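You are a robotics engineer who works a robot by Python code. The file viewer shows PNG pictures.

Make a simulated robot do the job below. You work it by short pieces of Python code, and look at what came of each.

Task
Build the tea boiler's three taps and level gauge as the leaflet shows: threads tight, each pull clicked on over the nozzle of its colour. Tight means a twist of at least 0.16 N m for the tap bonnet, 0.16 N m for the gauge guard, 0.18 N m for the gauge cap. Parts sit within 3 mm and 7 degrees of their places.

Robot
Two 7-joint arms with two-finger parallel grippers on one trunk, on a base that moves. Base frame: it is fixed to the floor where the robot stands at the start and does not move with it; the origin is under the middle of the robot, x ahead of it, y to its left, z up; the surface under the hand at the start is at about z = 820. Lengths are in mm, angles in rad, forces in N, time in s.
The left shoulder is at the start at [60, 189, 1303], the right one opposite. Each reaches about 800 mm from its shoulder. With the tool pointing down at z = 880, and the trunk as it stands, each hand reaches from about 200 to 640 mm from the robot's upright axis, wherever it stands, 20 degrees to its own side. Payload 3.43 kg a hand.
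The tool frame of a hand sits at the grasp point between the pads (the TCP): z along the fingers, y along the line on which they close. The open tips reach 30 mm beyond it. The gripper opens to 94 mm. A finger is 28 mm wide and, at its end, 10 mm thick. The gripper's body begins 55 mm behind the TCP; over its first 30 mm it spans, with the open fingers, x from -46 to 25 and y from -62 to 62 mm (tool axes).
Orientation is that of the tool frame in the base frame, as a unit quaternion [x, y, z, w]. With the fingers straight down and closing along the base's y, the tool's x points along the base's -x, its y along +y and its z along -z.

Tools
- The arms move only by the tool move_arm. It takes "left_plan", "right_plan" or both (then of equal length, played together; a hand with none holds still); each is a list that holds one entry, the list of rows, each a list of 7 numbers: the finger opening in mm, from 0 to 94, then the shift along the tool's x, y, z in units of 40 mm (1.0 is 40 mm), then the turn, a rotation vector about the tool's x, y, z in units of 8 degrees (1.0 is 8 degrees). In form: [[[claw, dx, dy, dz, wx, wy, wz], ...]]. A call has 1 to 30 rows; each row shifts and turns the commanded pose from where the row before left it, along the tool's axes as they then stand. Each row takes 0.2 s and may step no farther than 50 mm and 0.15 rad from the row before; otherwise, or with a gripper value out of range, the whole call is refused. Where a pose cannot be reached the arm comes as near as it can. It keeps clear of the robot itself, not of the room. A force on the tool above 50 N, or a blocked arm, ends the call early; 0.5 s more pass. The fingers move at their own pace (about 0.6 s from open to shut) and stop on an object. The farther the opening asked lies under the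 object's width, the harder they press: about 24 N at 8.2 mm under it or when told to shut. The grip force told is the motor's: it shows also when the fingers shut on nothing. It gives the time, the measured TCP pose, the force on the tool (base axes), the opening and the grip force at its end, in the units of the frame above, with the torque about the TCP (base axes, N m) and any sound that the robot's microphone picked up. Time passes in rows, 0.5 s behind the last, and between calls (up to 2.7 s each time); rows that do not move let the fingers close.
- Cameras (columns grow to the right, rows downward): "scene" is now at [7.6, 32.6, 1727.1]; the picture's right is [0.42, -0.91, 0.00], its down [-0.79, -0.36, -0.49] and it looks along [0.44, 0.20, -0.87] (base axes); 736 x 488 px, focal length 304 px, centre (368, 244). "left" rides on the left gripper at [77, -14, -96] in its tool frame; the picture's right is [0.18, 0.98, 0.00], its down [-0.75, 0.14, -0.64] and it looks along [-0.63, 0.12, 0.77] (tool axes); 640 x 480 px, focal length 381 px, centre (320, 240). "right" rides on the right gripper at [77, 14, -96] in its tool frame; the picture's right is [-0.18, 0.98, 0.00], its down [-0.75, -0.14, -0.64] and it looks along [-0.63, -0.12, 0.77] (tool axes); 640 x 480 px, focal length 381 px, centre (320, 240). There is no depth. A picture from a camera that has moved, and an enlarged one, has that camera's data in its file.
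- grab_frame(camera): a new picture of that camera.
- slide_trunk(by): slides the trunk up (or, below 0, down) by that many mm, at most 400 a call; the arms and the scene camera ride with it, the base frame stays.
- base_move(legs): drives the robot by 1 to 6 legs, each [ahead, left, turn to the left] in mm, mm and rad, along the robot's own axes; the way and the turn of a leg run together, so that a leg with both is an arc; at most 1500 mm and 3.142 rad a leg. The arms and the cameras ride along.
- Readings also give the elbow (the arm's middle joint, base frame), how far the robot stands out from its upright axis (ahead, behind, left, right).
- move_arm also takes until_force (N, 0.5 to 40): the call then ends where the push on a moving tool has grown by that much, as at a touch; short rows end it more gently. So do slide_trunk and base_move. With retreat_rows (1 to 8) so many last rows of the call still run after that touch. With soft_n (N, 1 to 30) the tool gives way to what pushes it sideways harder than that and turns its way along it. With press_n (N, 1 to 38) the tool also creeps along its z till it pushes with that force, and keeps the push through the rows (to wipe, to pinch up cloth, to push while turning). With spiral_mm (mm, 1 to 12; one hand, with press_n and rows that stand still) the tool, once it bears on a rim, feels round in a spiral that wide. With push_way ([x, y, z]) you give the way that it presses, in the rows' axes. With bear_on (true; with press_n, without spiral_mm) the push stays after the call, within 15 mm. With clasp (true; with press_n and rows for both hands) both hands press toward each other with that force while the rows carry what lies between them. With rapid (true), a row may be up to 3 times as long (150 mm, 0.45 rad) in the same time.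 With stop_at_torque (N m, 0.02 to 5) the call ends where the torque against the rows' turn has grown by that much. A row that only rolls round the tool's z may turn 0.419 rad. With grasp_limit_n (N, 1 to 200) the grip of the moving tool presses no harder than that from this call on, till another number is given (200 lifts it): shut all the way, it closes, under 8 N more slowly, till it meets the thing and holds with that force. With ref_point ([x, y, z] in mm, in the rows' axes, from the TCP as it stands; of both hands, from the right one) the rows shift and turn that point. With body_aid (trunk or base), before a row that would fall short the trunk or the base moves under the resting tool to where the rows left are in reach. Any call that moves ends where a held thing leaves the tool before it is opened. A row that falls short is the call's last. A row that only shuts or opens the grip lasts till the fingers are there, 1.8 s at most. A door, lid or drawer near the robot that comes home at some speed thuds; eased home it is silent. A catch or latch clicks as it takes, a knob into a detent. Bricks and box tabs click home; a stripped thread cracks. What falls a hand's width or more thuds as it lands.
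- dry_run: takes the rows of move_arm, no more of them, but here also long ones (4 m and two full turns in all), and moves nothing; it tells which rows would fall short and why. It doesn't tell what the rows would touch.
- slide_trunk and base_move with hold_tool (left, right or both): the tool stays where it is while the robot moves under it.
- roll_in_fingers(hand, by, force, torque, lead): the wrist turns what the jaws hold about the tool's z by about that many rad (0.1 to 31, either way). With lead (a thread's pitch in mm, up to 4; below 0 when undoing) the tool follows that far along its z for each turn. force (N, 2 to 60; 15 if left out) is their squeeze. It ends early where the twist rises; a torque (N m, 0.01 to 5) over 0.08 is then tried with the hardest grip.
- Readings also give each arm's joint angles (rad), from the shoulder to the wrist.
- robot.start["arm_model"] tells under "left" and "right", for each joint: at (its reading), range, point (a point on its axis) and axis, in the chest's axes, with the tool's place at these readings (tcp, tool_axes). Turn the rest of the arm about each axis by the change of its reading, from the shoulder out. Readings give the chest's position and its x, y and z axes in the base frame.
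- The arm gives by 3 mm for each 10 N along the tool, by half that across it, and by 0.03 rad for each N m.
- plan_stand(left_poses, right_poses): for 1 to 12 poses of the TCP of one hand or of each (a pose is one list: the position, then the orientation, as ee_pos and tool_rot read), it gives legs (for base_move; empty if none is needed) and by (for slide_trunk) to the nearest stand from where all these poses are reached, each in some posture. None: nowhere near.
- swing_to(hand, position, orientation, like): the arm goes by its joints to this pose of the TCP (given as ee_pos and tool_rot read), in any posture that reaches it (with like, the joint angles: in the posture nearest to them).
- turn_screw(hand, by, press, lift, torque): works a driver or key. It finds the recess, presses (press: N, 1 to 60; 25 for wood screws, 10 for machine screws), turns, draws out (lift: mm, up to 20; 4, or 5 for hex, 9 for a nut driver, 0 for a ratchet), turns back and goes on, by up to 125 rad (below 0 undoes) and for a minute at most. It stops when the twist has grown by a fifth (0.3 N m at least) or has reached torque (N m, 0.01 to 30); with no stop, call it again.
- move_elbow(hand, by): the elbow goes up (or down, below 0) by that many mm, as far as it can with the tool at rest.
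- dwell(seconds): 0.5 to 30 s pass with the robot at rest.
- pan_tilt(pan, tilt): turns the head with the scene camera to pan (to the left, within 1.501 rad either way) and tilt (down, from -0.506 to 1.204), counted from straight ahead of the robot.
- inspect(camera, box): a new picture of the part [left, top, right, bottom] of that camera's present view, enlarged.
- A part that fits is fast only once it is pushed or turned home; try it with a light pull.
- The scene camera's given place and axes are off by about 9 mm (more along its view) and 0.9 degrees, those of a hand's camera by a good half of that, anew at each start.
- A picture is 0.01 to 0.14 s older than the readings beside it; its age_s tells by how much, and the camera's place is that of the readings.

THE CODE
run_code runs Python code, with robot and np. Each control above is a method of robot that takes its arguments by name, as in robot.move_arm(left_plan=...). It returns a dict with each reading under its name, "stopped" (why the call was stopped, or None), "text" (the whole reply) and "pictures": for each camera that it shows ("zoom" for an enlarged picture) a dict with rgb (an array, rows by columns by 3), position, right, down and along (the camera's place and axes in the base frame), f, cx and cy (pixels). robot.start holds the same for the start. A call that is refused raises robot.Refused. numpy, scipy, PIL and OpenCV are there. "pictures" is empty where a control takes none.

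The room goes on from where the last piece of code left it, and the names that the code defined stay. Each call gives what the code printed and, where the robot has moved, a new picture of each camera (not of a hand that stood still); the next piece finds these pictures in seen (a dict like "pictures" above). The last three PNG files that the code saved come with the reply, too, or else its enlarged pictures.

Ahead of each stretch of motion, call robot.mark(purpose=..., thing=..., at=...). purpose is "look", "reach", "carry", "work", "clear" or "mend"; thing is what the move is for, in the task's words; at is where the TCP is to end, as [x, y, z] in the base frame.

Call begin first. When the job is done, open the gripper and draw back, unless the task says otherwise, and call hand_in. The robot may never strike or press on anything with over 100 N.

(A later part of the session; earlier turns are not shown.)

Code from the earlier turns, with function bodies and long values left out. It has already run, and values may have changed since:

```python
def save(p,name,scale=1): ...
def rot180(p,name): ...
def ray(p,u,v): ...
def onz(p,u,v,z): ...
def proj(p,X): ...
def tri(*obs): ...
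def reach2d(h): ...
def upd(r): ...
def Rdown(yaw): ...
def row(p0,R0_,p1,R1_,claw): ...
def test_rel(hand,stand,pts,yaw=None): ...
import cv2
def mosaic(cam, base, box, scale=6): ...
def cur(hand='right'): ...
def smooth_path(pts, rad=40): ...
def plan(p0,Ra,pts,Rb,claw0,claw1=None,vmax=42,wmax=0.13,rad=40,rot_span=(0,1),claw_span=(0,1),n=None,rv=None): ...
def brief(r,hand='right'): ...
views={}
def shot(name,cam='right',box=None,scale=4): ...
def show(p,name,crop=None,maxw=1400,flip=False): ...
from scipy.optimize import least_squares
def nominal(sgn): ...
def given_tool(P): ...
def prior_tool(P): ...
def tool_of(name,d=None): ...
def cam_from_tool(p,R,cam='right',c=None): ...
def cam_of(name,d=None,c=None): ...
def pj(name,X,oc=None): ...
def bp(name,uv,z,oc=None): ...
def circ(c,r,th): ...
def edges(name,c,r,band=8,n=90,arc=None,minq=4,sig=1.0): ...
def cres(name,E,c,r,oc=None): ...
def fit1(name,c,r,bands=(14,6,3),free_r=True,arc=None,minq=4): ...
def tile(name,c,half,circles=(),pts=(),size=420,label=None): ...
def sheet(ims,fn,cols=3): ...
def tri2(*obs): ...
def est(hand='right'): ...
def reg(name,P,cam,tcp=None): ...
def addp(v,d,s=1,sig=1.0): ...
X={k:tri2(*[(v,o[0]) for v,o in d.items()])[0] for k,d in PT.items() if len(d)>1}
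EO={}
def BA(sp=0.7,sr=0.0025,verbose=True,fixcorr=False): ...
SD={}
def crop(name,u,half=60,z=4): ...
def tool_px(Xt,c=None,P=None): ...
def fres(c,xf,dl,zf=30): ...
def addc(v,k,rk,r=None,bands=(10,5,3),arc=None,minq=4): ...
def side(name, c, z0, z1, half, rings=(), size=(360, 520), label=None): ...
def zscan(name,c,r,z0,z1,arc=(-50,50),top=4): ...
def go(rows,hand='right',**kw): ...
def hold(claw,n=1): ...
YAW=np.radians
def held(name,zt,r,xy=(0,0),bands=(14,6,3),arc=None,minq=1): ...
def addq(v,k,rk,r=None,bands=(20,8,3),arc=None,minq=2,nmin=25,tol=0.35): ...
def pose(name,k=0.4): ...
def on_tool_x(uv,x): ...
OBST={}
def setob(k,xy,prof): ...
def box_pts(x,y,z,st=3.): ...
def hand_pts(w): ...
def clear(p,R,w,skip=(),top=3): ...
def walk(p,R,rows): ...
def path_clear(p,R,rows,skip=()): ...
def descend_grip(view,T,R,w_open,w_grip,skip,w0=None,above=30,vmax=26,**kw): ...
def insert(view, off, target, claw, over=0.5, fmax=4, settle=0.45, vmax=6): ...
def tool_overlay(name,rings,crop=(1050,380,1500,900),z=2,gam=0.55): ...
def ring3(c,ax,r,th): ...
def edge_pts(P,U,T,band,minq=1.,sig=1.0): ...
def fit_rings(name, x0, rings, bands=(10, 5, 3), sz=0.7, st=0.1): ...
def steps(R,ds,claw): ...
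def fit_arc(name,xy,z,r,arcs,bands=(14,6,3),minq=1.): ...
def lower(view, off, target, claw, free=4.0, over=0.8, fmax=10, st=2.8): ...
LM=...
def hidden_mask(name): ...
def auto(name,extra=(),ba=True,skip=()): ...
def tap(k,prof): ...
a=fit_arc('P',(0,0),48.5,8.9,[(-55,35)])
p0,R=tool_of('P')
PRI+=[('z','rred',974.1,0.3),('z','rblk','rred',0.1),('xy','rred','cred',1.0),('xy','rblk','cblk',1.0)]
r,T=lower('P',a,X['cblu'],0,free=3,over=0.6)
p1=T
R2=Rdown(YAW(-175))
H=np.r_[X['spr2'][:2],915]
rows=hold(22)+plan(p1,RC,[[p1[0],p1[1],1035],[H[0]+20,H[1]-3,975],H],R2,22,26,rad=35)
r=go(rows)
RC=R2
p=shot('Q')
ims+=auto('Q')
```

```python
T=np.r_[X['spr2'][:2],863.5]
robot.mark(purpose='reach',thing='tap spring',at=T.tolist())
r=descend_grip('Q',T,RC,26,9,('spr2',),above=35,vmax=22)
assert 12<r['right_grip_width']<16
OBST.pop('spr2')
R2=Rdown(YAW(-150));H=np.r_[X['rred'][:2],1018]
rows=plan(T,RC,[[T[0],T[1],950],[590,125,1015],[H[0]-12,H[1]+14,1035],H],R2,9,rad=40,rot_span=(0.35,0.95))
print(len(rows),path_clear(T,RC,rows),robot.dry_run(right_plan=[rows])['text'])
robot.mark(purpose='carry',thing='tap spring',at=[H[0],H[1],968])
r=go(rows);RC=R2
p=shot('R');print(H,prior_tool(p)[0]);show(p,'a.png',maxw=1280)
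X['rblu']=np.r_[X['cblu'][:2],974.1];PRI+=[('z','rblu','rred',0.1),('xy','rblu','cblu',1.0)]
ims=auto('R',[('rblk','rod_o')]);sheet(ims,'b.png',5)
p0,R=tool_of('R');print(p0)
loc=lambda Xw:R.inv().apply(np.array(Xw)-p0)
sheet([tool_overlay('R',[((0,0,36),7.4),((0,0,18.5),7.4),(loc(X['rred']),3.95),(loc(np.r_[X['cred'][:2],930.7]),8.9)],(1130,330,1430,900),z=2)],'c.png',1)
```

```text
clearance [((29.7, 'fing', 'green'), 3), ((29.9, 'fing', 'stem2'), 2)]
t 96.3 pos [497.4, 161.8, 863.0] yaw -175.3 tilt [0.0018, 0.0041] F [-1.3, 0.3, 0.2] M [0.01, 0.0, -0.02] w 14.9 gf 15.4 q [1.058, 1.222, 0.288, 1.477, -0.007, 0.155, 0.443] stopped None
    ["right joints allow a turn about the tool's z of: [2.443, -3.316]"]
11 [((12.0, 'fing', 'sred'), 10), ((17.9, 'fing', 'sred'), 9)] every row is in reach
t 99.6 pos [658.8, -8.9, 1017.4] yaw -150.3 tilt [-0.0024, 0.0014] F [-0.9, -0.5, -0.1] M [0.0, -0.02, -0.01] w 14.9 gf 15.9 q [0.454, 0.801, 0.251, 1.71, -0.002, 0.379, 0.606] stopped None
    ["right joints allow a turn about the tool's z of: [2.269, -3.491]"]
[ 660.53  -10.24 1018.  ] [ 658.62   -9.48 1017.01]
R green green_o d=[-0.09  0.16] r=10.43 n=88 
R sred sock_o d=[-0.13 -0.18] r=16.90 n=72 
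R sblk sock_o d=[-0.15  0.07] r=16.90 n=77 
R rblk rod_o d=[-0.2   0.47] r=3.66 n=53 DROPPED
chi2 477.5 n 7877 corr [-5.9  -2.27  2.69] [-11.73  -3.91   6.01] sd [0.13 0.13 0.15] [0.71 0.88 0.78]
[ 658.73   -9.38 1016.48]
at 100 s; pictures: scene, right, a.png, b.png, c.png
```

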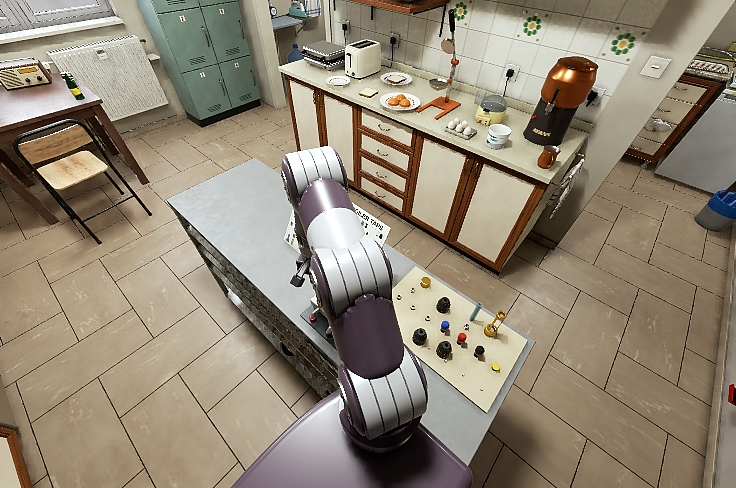

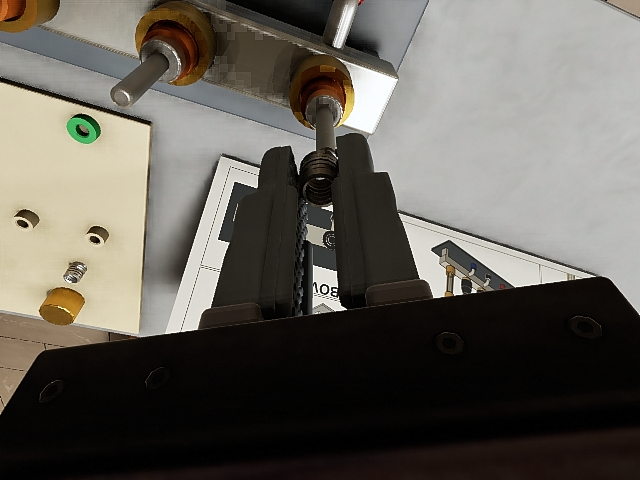

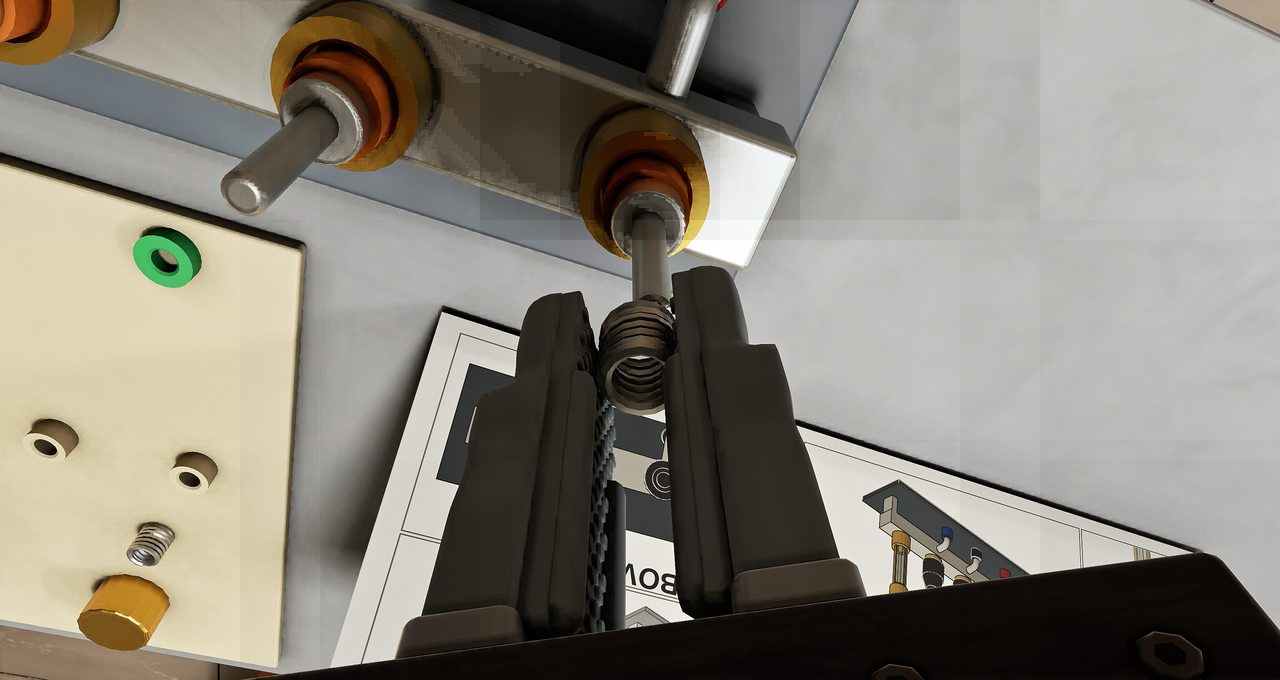

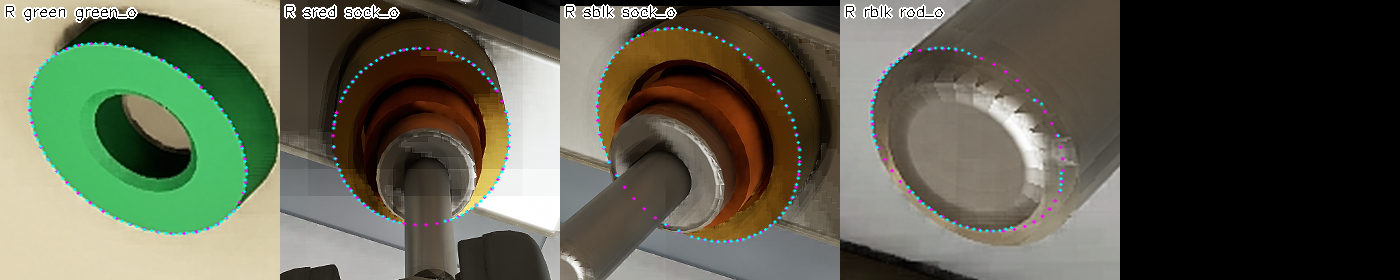

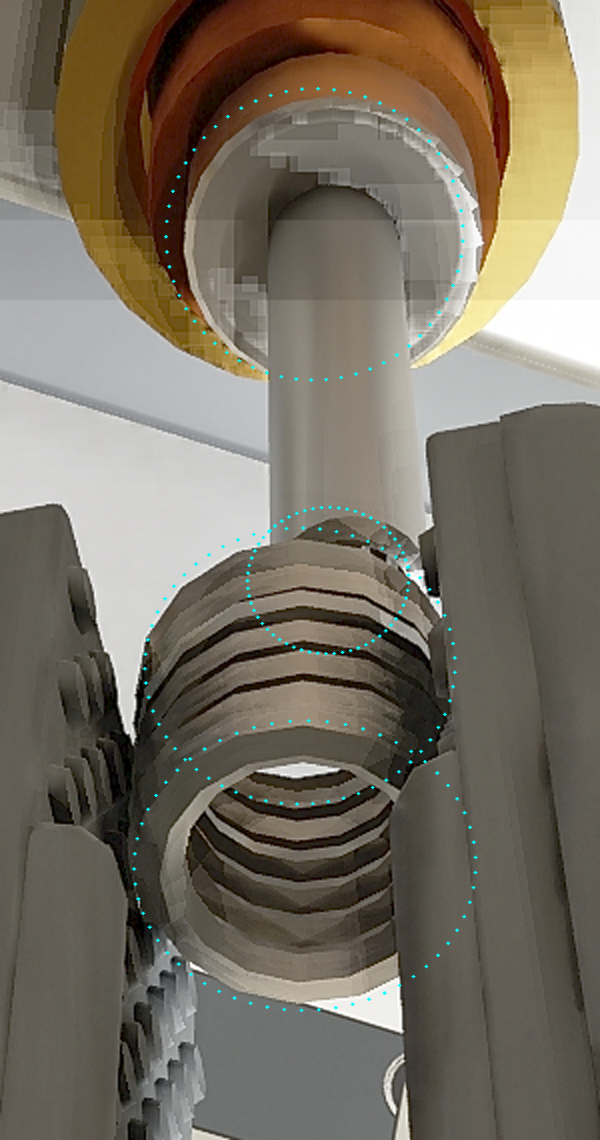

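```python
def fit_cyl(specs,xy0,bands=(16,7,3),minq=1.0,pic='c.png'):
    # specs: (view,'side',r,z0,z1) or (view,'arc',r,z,a0,a1) with angles from the direction to the camera
    x=np.array(xy0[:2],float)
    def model(x,sp,e=0):
        v=sp[0];o,_=cam_of(v);d=o[:2]-x;a0=np.arctan2(d[1],d[0])
        if sp[1]=='side':
            b=np.arccos(sp[2]/np.linalg.norm(d));z=np.linspace(sp[3],sp[4],15)+e*10
            return np.vstack([pj(v,np.c_[np.tile(x+sp[2]*np.array([np.cos(a0+s*b),np.sin(a0+s*b)]),(15,1)),z]) for s in(1,-1)])
        return pj(v,circ([x[0],x[1],sp[3]],sp[2],a0+np.radians(np.linspace(sp[4],sp[5],20))+e))
    for band in bands:
        obs=[]
        for sp in specs:
            U=model(x,sp);E,N=edge_pts(views[sp[0]],U,model(x,sp,0.01)-U,band,minq);obs.append((E,N,~np.isnan(E[:,0])))
        s=least_squares(lambda y:np.concatenate([((model(y,sp)-E)*N).sum(1)[k] for sp,(E,N,k) in zip(specs,obs)]),x,loss='soft_l1',f_scale=0.7);x=s.x
    print('cyl',x,'n',len(s.fun),'med %.2f'%np.median(np.abs(s.fun)))
    ims=[]
    for v in dict.fromkeys(sp[0] for sp in specs):
        U=np.vstack([model(x,sp) for sp in specs if sp[0]==v]);u0=(U.max(0)+U.min(0))/2;h=np.abs(U-u0).max()+25;sc=200/h
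        M=np.array([[sc,0,200-sc*u0[0]],[0,sc,200-sc*u0[1]]]);im=cv2.warpAffine((255*(views[v]['rgb']/255.)**0.7).astype(np.uint8),M,(400,400),flags=cv2.INTER_CUBIC)
        for q in U: cv2.circle(im,tuple(np.round((q*sc+M[:,2])*16).astype(int).tolist()),16,(0,255,255),-1,cv2.LINE_AA,4)
        ims.append(im)
    return x,ims
rr,i1=fit_cyl([('R','side',3.95,945,968),('R','arc',3.95,931.4,-60,60),('N','side',3.95,945,970),('N','arc',3.95,974.1,120,240)],X['cred'][:2]+[0,-1.2])
rb,i2=fit_cyl([('R','side',3.95,950,970),('R','arc',3.95,974.1,120,240),('P','side',3.95,945,970),('P','arc',3.95,974.1,120,240)],X['rblk'])
sheet(i1+i2,'c.png',4);print(X['sred'],X['sblk'])
```

```text
cyl [660.42 -11.49] n 84 med 0.37
cyl [659.29  64.23] n 100 med 0.43
[660.43 -10.78 913.29] [660.3   64.03 913.3 ]
at 100 s; pictures: c.png
```

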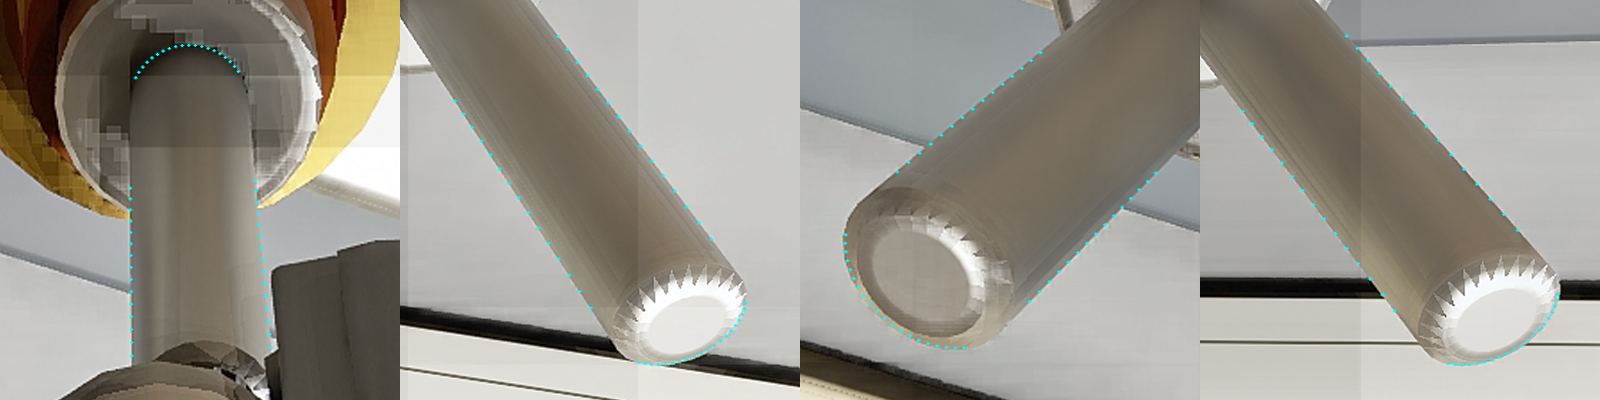

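```python
X['rred'][:2]=rr;PRI.append(('xy','rred',rr.copy(),0.1))
def over_rod(view,off,target,claw,free,slow=9,over=0.3,fmax=8):
    p0,R=tool_of(view);T=np.array(target,float)-R.apply(off)-[0,0,over];d=T-p0
    ds=[[d[0],d[1],-free]]+[[0,0,-2.]]+[[0,0,-(slow-2)/3]]*3;rem=-d[2]-free-slow-1
    if rem>4:
        n=int(np.ceil((rem-4)/5));ds+=[[0,0,-(rem-4)/n]]*n+[[0,0,-3],[0,0,-2]]
    else: ds+=[[0,0,-(rem+1)/2]]*2
    r=go(steps(RC,ds,claw),until_force=fmax);print('shift',d,'aim',T,'short by %.1f'%(r['right_ee_pos'][2]-T[2]))
    return r,T
robot.mark(purpose='carry',thing='tap spring',at=[660.4,-11.5,967.5])
r,T=over_rod('R',[0,0,36],np.r_[rr,931.4],9,free=1.5)
assert r['right_ee_pos'][2]-T[2]<2.5
p1=T;R2=Rdown(YAW(-170));H=np.r_[X['spr3'][:2],915]
rows=hold(24)+plan(p1,RC,[[p1[0],p1[1],1035],[570,150,1010],[H[0]+20,H[1]+3,965],H],R2,24,26,rad=35)
print(len(rows),path_clear(p1,RC,rows),[clear(q,S,w,(),1)[0] for q,S,w in walk(p1,RC,rows)][3:])
robot.mark(purpose='reach',thing='tap spring',at=H.tolist())
r=go(rows);RC=R2
p=shot('S');print(H,prior_tool(p)[0]);show(p,'a.png',maxw=1280)
ims=auto('S')
s3,i1=fit_cyl([(v,'side',7.4,830,843) for v in ('S','K','D')],X['spr3'],bands=(10,6,3));sheet(i1,'c.png',3);print(X['spr3'],tool_of('S')[0])
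r=robot.inspect(camera='scene',box=[300,285,375,360]);save(r['pictures']['zoom'],'b.png')
```

```text
t 102.8 pos [661.2, -12.0, 969.5] yaw -150.3 tilt [-0.0024, 0.0014] F [-0.5, -1.2, -0.1] M [0.01, 0.03, -0.02] w 14.9 gf 15.3 q [0.447, 0.925, 0.279, 1.628, -0.003, 0.309, 0.614] stopped None
    ["right joints allow a turn about the tool's z of: [2.269, -3.491]"]
shift [  1.67  -2.15 -49.38] aim [660.4  -11.52 967.1 ] short by 2.4
14 [((5.7, 'fing', 'sred'), 0), ((7.5, 'fing', 'sred'), 1)] [(24.9, 'fing', 'sred'), (29.5, 'fing', 'sblk'), (31.1, 'fing', 'sblk'), (58.0, 'fing', 'sblu'), (76.4, 'fing', 'sblu'), (55.8, 'body', 'leaflet'), (29.2, 'body', 'leaflet'), (26.3, 'body', 'leaflet'), (28.3, 'body', 'leaflet'), (27.8, 'body', 'leaflet'), (27.5, 'body', 'leaflet')]
t 106.9 pos [392.3, 157.6, 916.8] yaw -169.9 tilt [-0.0022, 0.0018] F [0.5, 0.5, -0.8] M [-0.04, 0.0, 0.0] w 25.6 gf 0.0 q [1.159, 1.262, 0.169, 1.175, -0.002, 0.532, 0.244] stopped None
    ["right joints allow a turn about the tool's z of: [2.793, -3.142]"]
[392.5  157.15 915.  ] [391.77 157.57 916.62]
S bonC bon_i d=[-0.74  0.19] r=4.64 n=77 
chi2 483.4 n 7962 corr [-5.89 -2.24  2.68] [-11.64  -3.91   6.14] sd [0.13 0.12 0.15] [0.71 0.87 0.78]
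cyl [392.33 156.87] n 84 med 1.65
[392.41 157.16 844.87] [392.46 157.19 916.69]
at 107 s; pictures: scene, right, a.png, c.png, b.png
```

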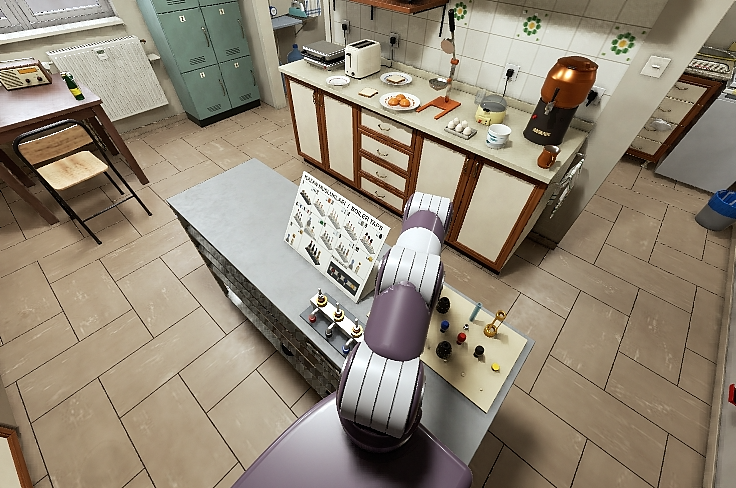

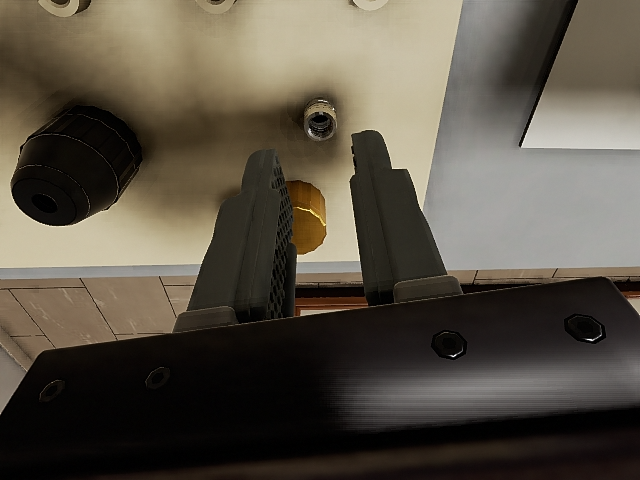

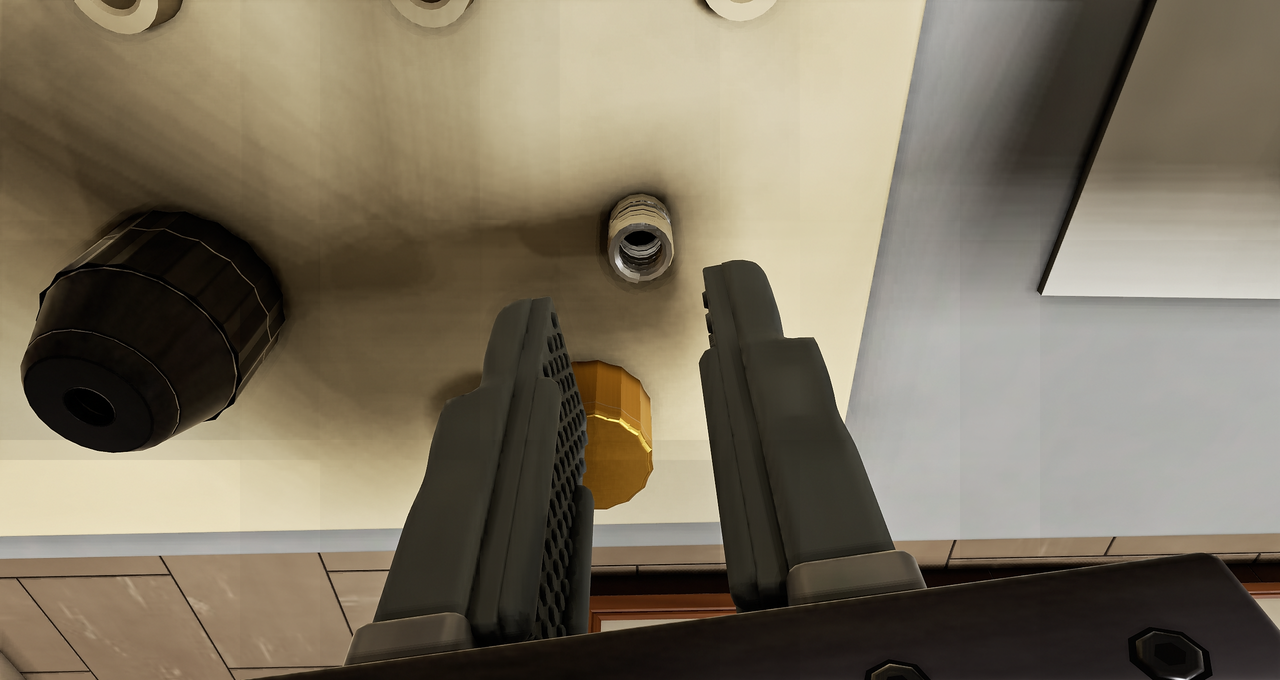

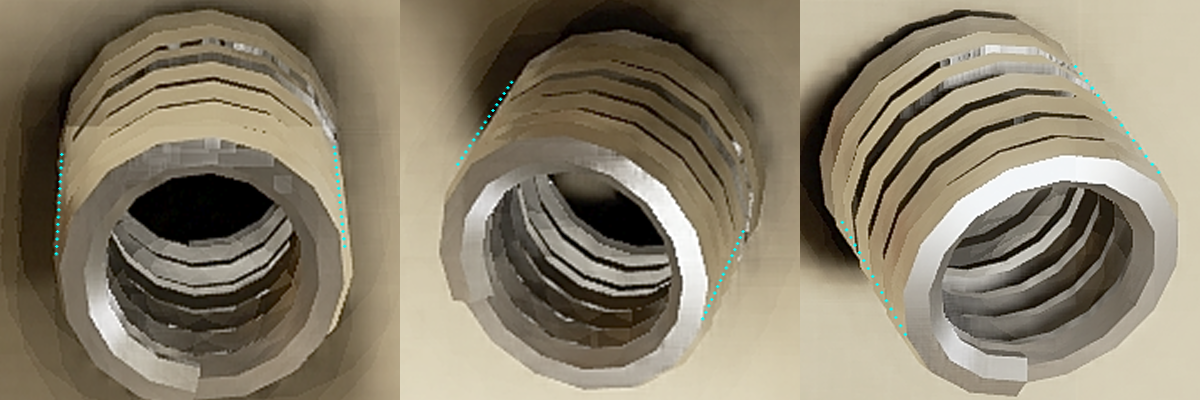

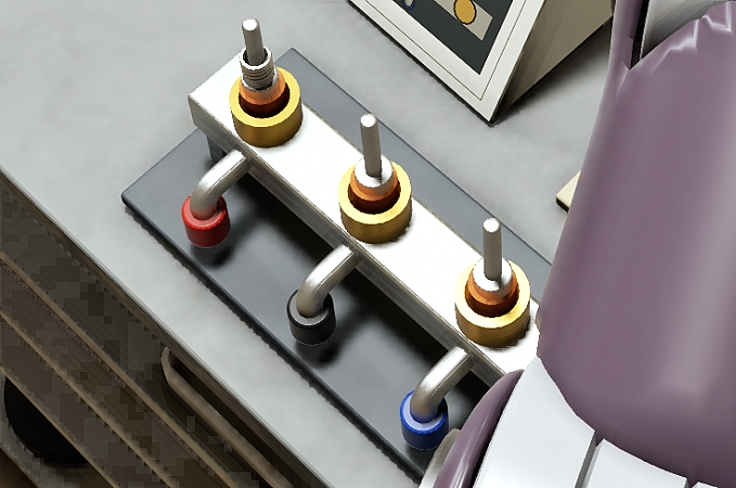

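```python
T=np.r_[s3,863.5]
robot.mark(purpose='reach',thing='tap spring',at=T.tolist())
r=descend_grip('S',T,RC,26,9,('spr3',),above=35,vmax=22)
assert 12<r['right_grip_width']<16
OBST.pop('spr3');zg=r['right_ee_pos'][2]
R2=Rdown(YAW(-160));H=np.r_[rb,1018]
rows=plan(T,RC,[[T[0],T[1],950],[560,140,1005],[H[0]-16,H[1]+8,1035],H],R2,9,rad=40,rot_span=(0.5,0.95))
print(len(rows),path_clear(T,RC,rows),robot.dry_run(right_plan=[rows])['text'])
robot.mark(purpose='carry',thing='tap spring',at=[H[0],H[1],968])
r=go(rows);RC=R2
p=shot('T');print(H,prior_tool(p)[0]);show(p,'a.png',maxw=1280)
ims=auto('T')
rb,i1=fit_cyl([('T','side',3.95,945,968),('T','arc',3.95,931.4,-60,60),('R','side',3.95,950,970),('P','side',3.95,945,970)],rb)
ru,i2=fit_cyl([('T','side',3.95,950,970),('T','arc',3.95,974.1,120,240)],X['cblu'])
sheet(i1+i2,'b.png',4)
p0,R=tool_of('T');print(p0)
sheet([tool_overlay('T',[((0,0,36),7.4),((0,0,18.5),7.4),(loc(np.r_[rb,974.1]),3.95),(loc(np.r_[rb,930.7]),8.9)],(1130,330,1430,900),z=2)],'c.png',1)
```

```text
clearance [((18.7, 'fing', 'cap'), 2), ((18.7, 'fing', 'cap'), 3)]
t 108.9 pos [392.7, 156.8, 864.6] yaw -169.9 tilt [-0.0023, 0.0038] F [-0.6, 0.5, 0.4] M [-0.01, 0.01, -0.01] w 14.4 gf 13.0 q [1.155, 1.429, 0.155, 1.033, -0.003, 0.524, 0.25] stopped None
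    ["right joints allow a turn about the tool's z of: [2.793, -3.142]"]
12 [((12.0, 'fing', 'sblk'), 11), ((17.7, 'fing', 'sblk'), 10)] every row is in reach
t 112.5 pos [659.7, 62.9, 1016.9] yaw -159.9 tilt [-0.0059, -0.001] F [0.0, -0.2, -0.3] M [-0.02, 0.01, -0.02] w 14.4 gf 13.4 q [0.543, 0.613, 0.436, 1.885, -0.016, 0.204, 0.7] stopped None
    ["right joints allow a turn about the tool's z of: [2.269, -3.665]"]
[ 659.29   64.23 1018.  ] [ 659.66   63.45 1017.11]
T green green_o d=[0.94 0.04] r=10.39 n=86 
T bonB bon_i d=[ 1.21 -0.61] r=4.59 n=90 
T sred sock_o d=[0.44 0.27] r=16.84 n=75 
T sblk sock_o d=[0.46 0.12] r=16.83 n=70 
T sblu sock_o d=[0.5 0. ] r=16.83 n=73 
chi2 507.8 n 8362 corr [-5.88 -2.23  2.69] [-11.54  -4.05   6.14] sd [0.13 0.12 0.15] [0.69 0.86 0.77]
cyl [659.27  64.21] n 105 med 0.46
cyl [659.48 139.02] n 49 med 0.45
[ 659.57   63.3  1017.49]
at 113 s; pictures: scene, right, a.png, b.png, c.png
```

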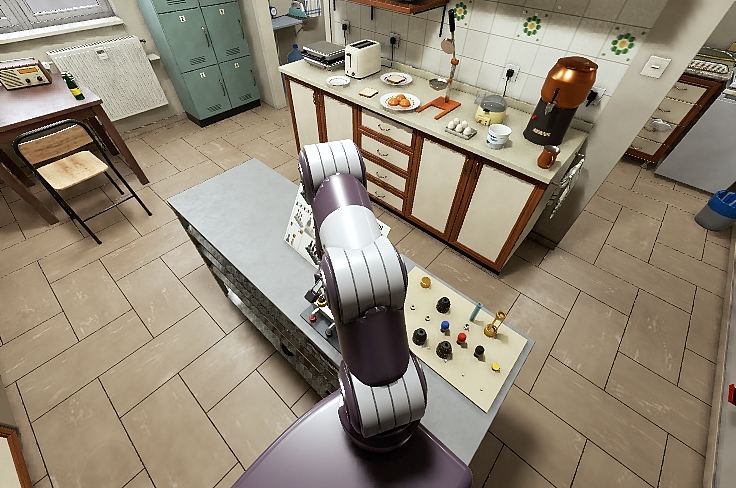

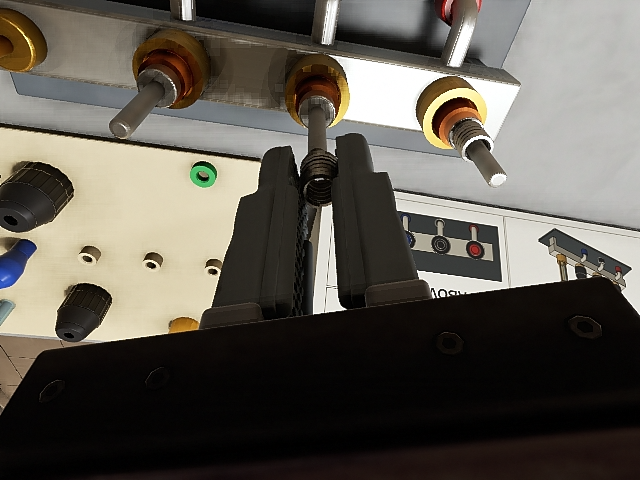

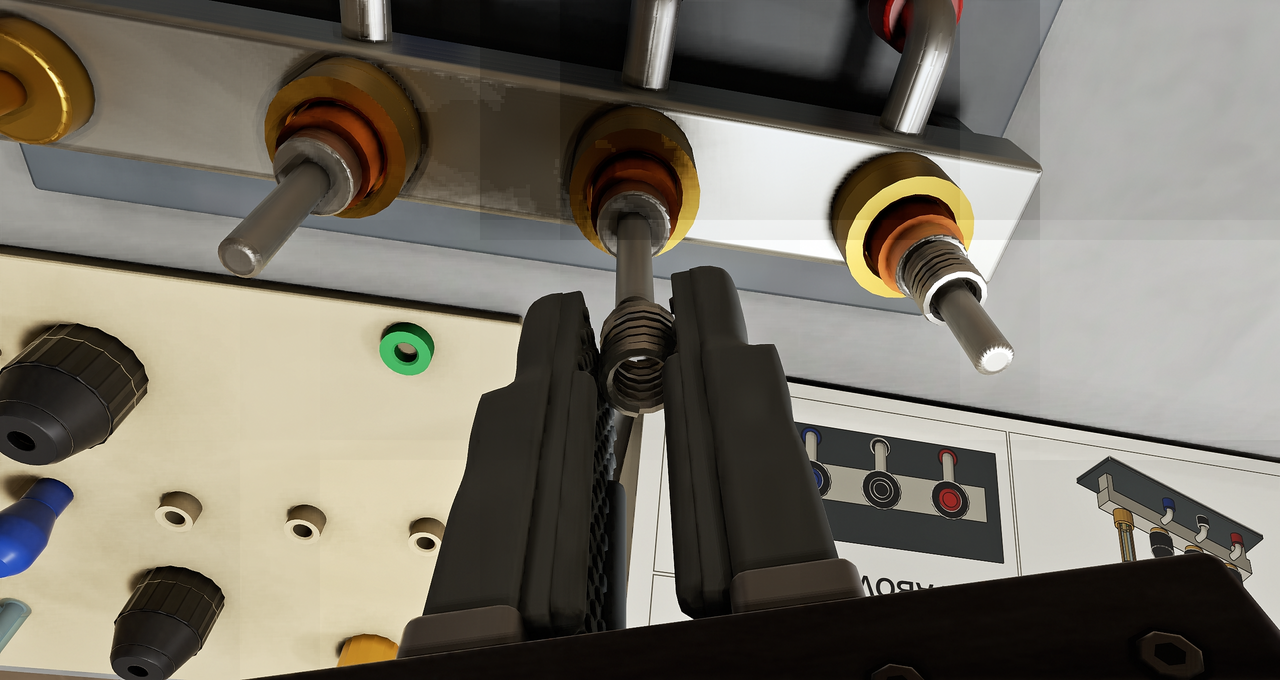

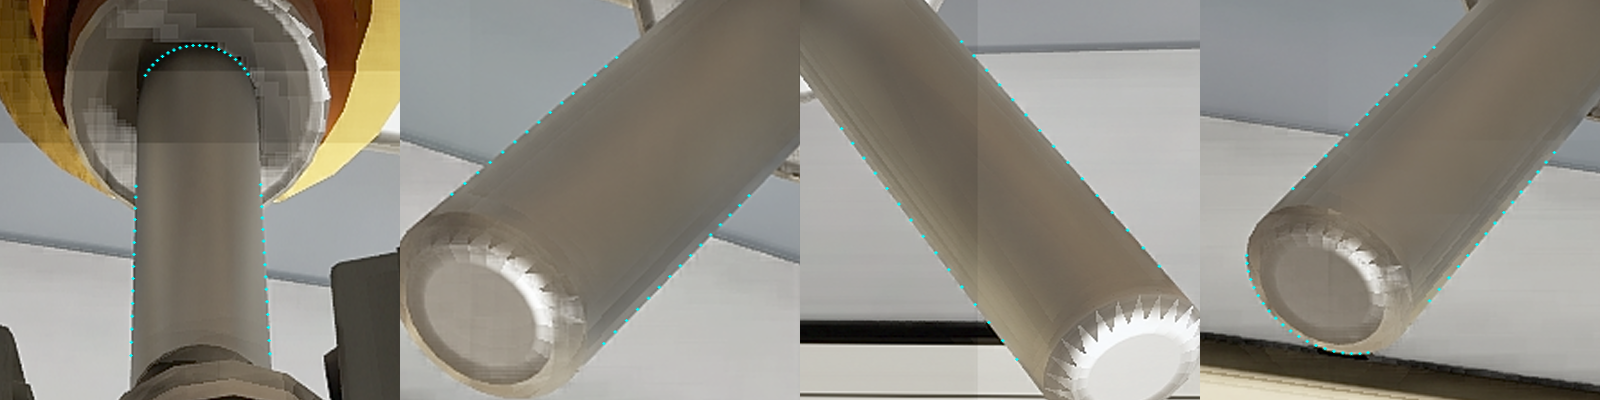

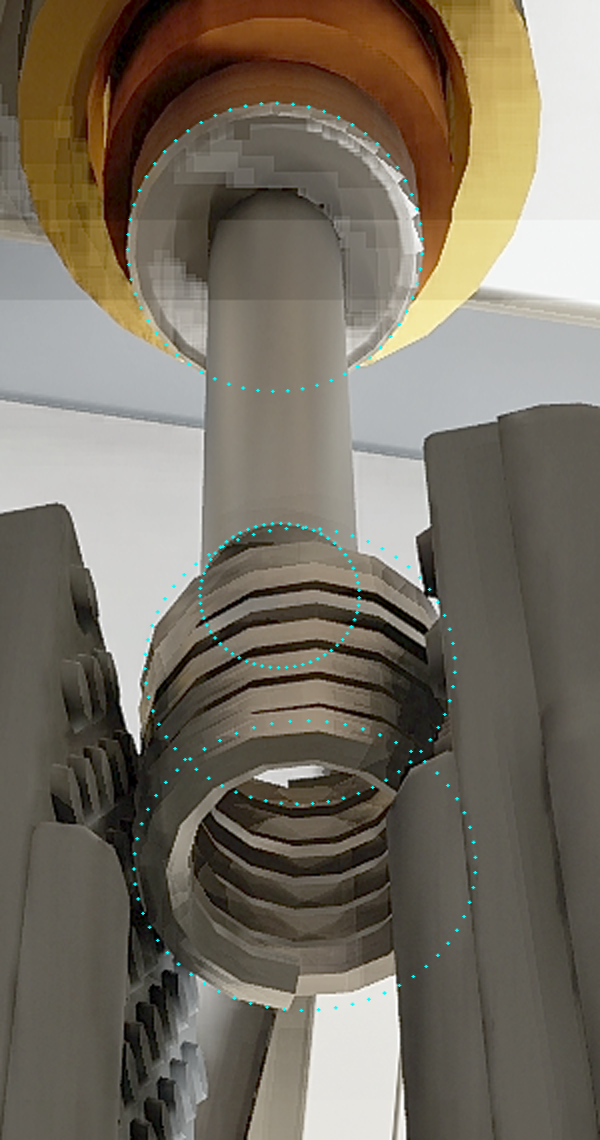

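```python
robot.mark(purpose='carry',thing='tap spring',at=[659.5,64.3,968])
r,T=over_rod('T',[-0.4,0,36.6],np.r_[rb,931.4],9,free=1.5)
assert r['right_ee_pos'][2]-T[2]<2.8
print(X['spr1'],SD['spr1'],X['guard'],SD['guard'])
s1,i1=fit_cyl([(v,'side',7.4,830,843) for v in ('C','M2')],X['spr1'],bands=(8,5,3));sheet(i1,'c.png',2)
for y in (-15,-20,-25,-30,-35):
    for off in (3,5):
        R=Rdown(YAW(y));print(y,off,clear(np.r_[s1,866]-R.apply([off,0,0]),R,24,('spr1',),4))
```

```text
t 115.6 pos [660.0, 65.9, 968.6] yaw -159.9 tilt [-0.0059, -0.001] F [0.4, 0.2, 0.2] M [0.02, 0.0, -0.04] w 14.4 gf 13.0 q [0.545, 0.747, 0.482, 1.798, -0.03, 0.112, 0.712] stopped None
    ["right joints allow a turn about the tool's z of: [2.269, -3.665]"]
shift [  0.21   1.04 -49.79] aim [659.78  64.34 967.7 ] short by 0.9
[388.92 366.94 844.82] [0.49 0.51 0.49] [350.   430.85 944.92] [0.72 0.6  1.07]
cyl [388.79 367.16] n 52 med 0.52
-15 3 [(5.9, 'body', 'guard'), (6.8, 'body', 'tube'), (15.0, 'cam', 'guard'), (16.7, 'fing', 'tube')]
-15 5 [(7.2, 'body', 'guard'), (8.8, 'body', 'tube'), (13.8, 'cam', 'guard'), (18.7, 'fing', 'tube')]
-20 3 [(5.6, 'body', 'tube'), (8.9, 'body', 'guard'), (10.4, 'cam', 'guard'), (15.6, 'fing', 'tube')]
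-20 5 [(7.6, 'body', 'tube'), (9.3, 'cam', 'guard'), (10.7, 'body', 'guard'), (17.2, 'fing', 'red')]
-25 3 [(4.2, 'body', 'tube'), (6.8, 'cam', 'guard'), (12.5, 'body', 'guard'), (14.2, 'fing', 'tube')]
-25 5 [(5.7, 'cam', 'guard'), (6.2, 'body', 'tube'), (14.4, 'body', 'guard'), (14.6, 'fing', 'red')]
-30 3 [(2.6, 'body', 'tube'), (5.0, 'cam', 'guard'), (12.5, 'fing', 'tube'), (13.6, 'fing', 'red')]
-30 5 [(3.4, 'cam', 'guard'), (4.6, 'body', 'tube'), (11.6, 'fing', 'red'), (14.5, 'fing', 'tube')]
-35 3 [(0.7, 'body', 'tube'), (3.6, 'cam', 'guard'), (10.6, 'fing', 'red'), (10.6, 'fing', 'tube')]
-35 5 [(2.5, 'cam', 'guard'), (2.7, 'body', 'tube'), (8.7, 'fing', 'red'), (12.6, 'fing', 'tube')]
at 116 s; pictures: scene, right, c.png
```

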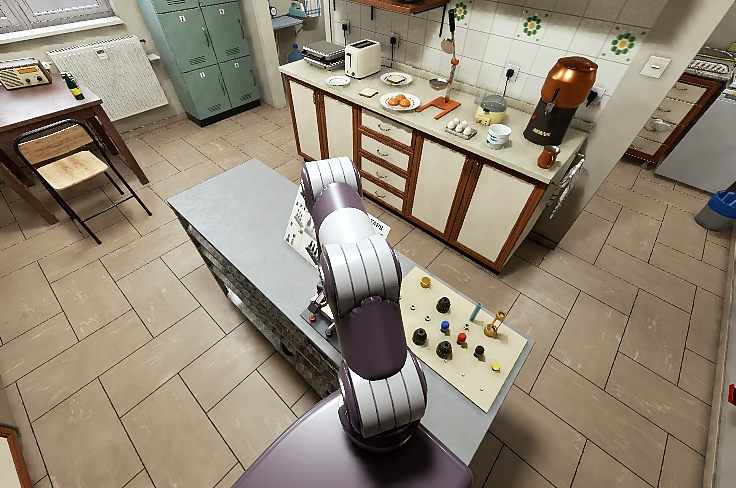

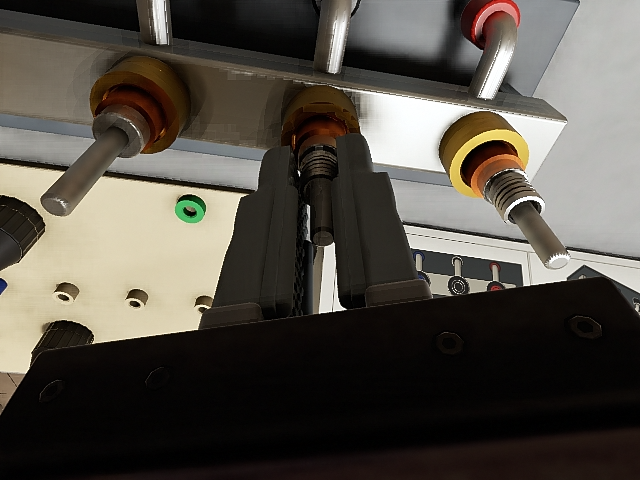

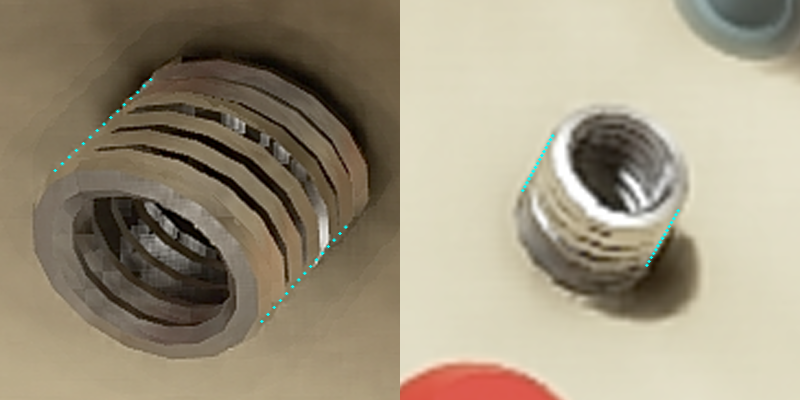

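```python
p1=T;R2=Rdown(YAW(-20));H=np.r_[s1,945]-R2.apply([5,0,0])
rows=hold(24)+plan(p1,RC,[[p1[0],p1[1],1035],[H[0]+25,H[1]-20,1000],H],R2,24,24,rad=35,rot_span=(0.08,0.9),wmax=0.145)
print(len(rows),[clear(q,S,w,(),1)[0] for q,S,w in walk(p1,RC,rows)],robot.dry_run(right_plan=[rows])['text'])
assert len(rows)<=30
robot.mark(purpose='reach',thing='tap spring',at=H.tolist())
r=go(rows);RC=R2
p=shot('U');print(H,prior_tool(p)[0]);show(p,'a.png',maxw=1280)
ims=auto('U');sheet(ims,'b.png',5)
s1,i1=fit_cyl([(v,'side',7.4,830,843) for v in ('U','C')],s1,bands=(10,6,3));sheet(i1,'c.png',2);print(tool_of('U')[0])
```

```text
24 [(6.2, 'fing', 'sblk'), (7.5, 'fing', 'sblk'), (7.5, 'fing', 'sblk'), (9.5, 'fing', 'sblk'), (23.9, 'fing', 'sblk'), (28.6, 'fing', 'sblk'), (37.8, 'fing', 'sblu'), (34.5, 'fing', 'sblu'), (45.5, 'fing', 'sblu'), (64.8, 'fing', 'sblu'), (80.4, 'fing', 'sblu'), (97.8, 'fing', 'sblu'), (111.2, 'fing', 'bonB'), (104.6, 'fing', 'bonB'), (101.8, 'fing', 'bonB'), (99.7, 'fing', 'bonB'), (98.4, 'fing', 'bonB'), (99.3, 'fing', 'blu'), (90.1, 'fing', 'tube'), (70.5, 'fing', 'tube'), (49.7, 'fing', 'tube'), (30.5, 'fing', 'tube'), (21.4, 'fing', 'tube'), (18.6, 'fing', 'tube')] every row is in reach
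t 121.6 pos [394.7, 367.6, 946.6] yaw -20.3 tilt [0.0004, 0.002] F [0.9, 0.0, -0.2] M [0.04, 0.05, 0.0] w 24.7 gf 0.1 q [1.606, 1.023, 0.316, 1.396, -0.005, 0.405, -2.812] stopped None
    ["right joints allow a turn about the tool's z of: [5.76, -0.175]"]
[393.49 365.45 945.  ] [394.53 366.9  946.41]
U bonC bon_i d=[0.31 0.89] r=5.03 n=71 DROPPED
U blk pull_t d=[0.79 0.42] r=7.92 n=87 
U tube tube_o d=[0.82 0.99] r=7.94 n=88 
chi2 514.5 n 8543 corr [-5.85 -2.25  2.68] [-11.76  -4.17   6.29] sd [0.13 0.12 0.15] [0.67 0.84 0.75]
cyl [388.95 367.12] n 53 med 0.97
[393.78 366.2  946.56]
at 122 s; pictures: scene, right, a.png, b.png, c.png
```

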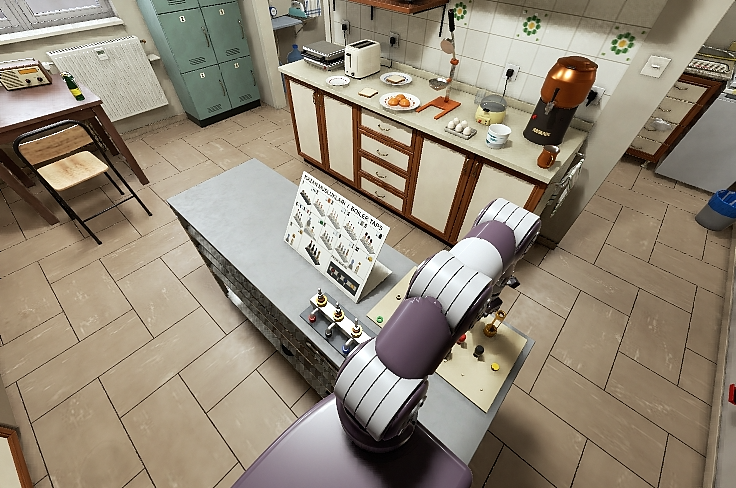

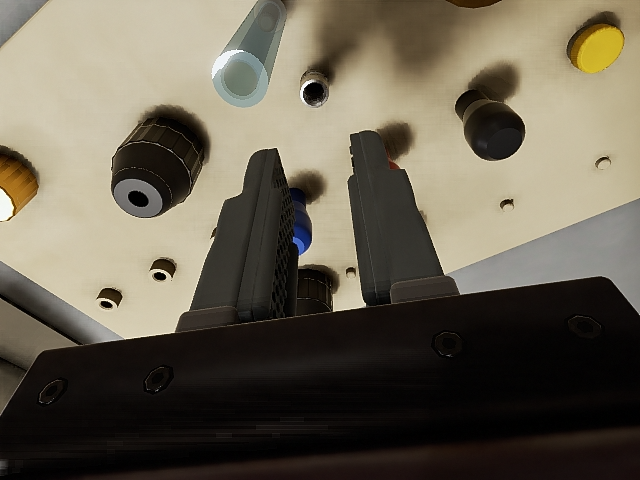

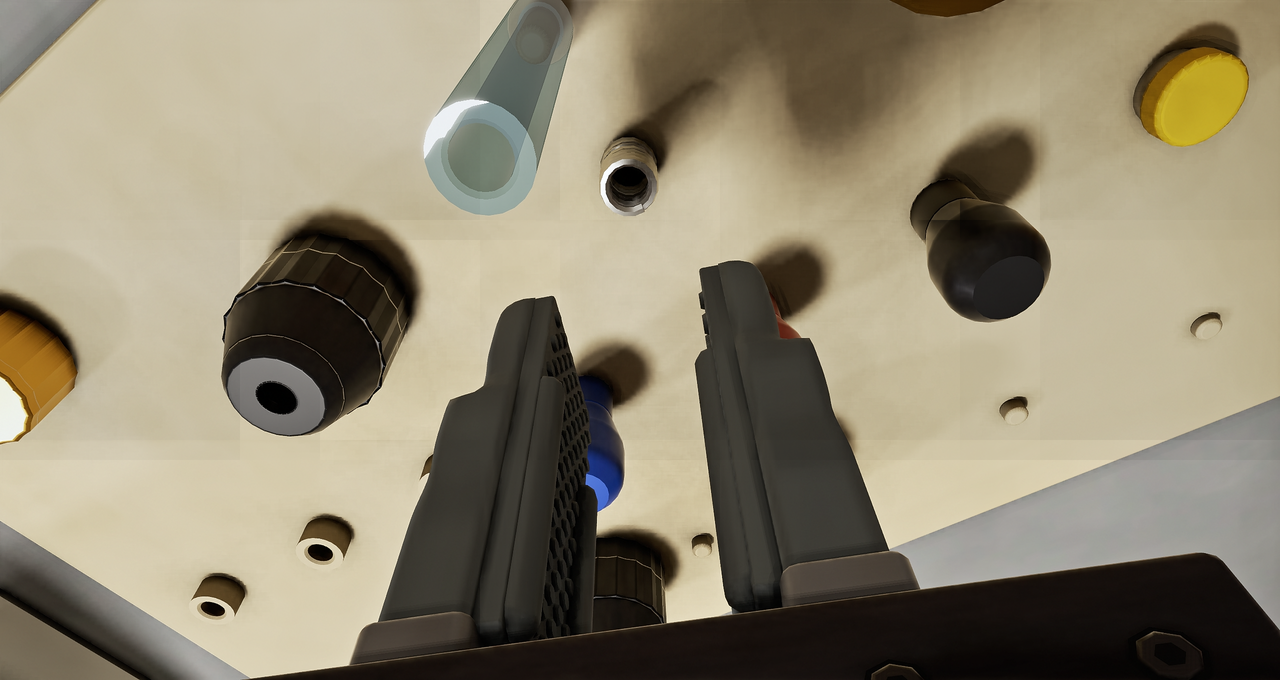

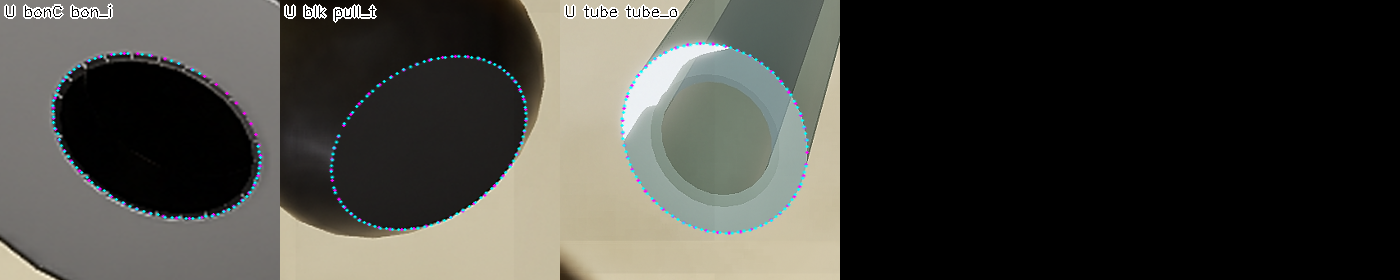

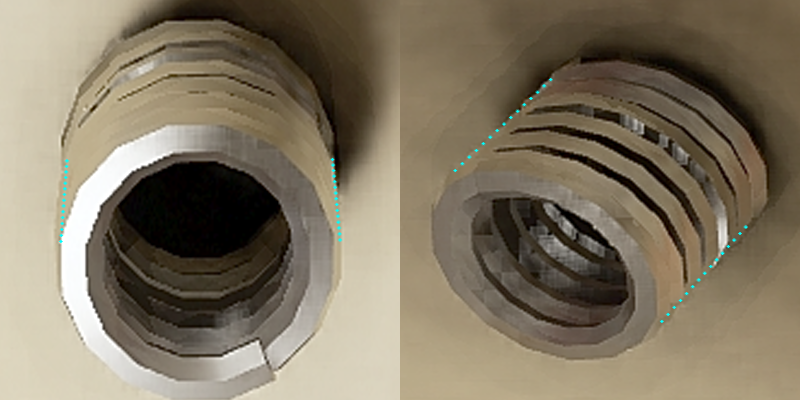

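```python
setob('tube',X['tube'],[(8,927.5)])
T=np.r_[s1,865.5]-RC.apply([5,0,0])
robot.mark(purpose='reach',thing='tap spring',at=T.tolist())
r=descend_grip('U',T,RC,24,9,('spr1',),above=55,vmax=18)
assert 12<r['right_grip_width']<16
OBST.pop('spr1');p=shot('U2');auto('U2');p0,R=tool_of('U2');off=loc(np.r_[s1,827.5]);print('spring foot in the hand',off)
H=np.r_[ru,1020]-RC.apply([5,0,0])
rows=plan(T,RC,[[T[0],T[1],960],[T[0]+70,T[1]-50,1000],[H[0]-16,H[1]+14,1037],H],RC,9,rad=35)
print(len(rows),path_clear(T,RC,rows),robot.dry_run(right_plan=[rows])['text'])
robot.mark(purpose='carry',thing='tap spring',at=[H[0],H[1],970])
r=go(rows)
p=shot('V');print(H,prior_tool(p)[0]);show(p,'a.png',maxw=1280)
ims=auto('V')
ru,i1=fit_cyl([('V','side',3.95,945,962),('V','arc',3.95,931.4,-60,60),('T','side',3.95,950,970),('T','arc',3.95,974.1,120,240)],ru)
sheet(i1,'b.png',2)
p0,R=tool_of('V');print(p0)
sheet([tool_overlay('V',[((off[0],0,off[2]),7.4),((off[0],0,off[2]-17.5),7.4),(loc(np.r_[ru,974.1]),3.95),(loc(np.r_[ru,930.7]),8.9)],(1130,280,1430,850),z=2)],'c.png',1)
```

```text
clearance [((8.0, 'body', 'tube'), 5), ((8.0, 'body', 'tube'), 6)]
t 124.0 pos [395.0, 365.4, 864.8] yaw -20.5 tilt [-0.0046, -0.0032] F [-0.4, 0.2, -0.3] M [-0.01, -0.01, 0.03] w 13.9 gf 14.8 q [1.607, 1.321, 0.223, 1.257, 0.01, 0.335, -2.826] stopped None
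    ["right joints allow a turn about the tool's z of: [5.76, -0.175]"]
U2 bonC bon_i d=[1.09 0.32] r=4.78 n=46 
U2 blk pull_t d=[1.68 0.38] r=7.94 n=52 
chi2 531.4 n 8647 corr [-5.83 -2.26  2.66] [-11.88  -4.23   6.42] sd [0.13 0.12 0.15] [0.65 0.83 0.74]
spring foot in the hand [ 5.03  0.09 37.54]
13 [((8.7, 'body', 'tube'), 0), ((14.0, 'fing', 'sblu'), 12)] every row is in reach
t 127.7 pos [665.2, 135.9, 1019.0] yaw -20.4 tilt [-0.0043, -0.0013] F [-0.1, -0.7, -0.2] M [-0.02, -0.01, 0.02] w 13.9 gf 14.2 q [0.667, 0.538, 0.463, 2.128, 0.065, 0.009, -1.943] stopped None
    ["right joints allow a turn about the tool's z of: [6.283, -3.84]"]
[ 664.18  137.31 1020.  ] [ 665.3   136.33 1018.8 ]
V sred sock_o d=[ 1.71 -1.15] r=16.92 n=68 
V sblk sock_o d=[ 1.8 -0.9] r=16.92 n=75 
V sblu sock_o d=[ 1.85 -0.71] r=16.89 n=77 
chi2 547.6 n 8873 corr [-5.82 -2.27  2.62] [-11.95  -4.07   6.39] sd [0.12 0.11 0.15] [0.63 0.82 0.74]
cyl [659.58 139.1 ] n 88 med 0.44
[ 663.85  136.8  1018.47]
at 128 s; pictures: scene, right, a.png, b.png, c.png
```

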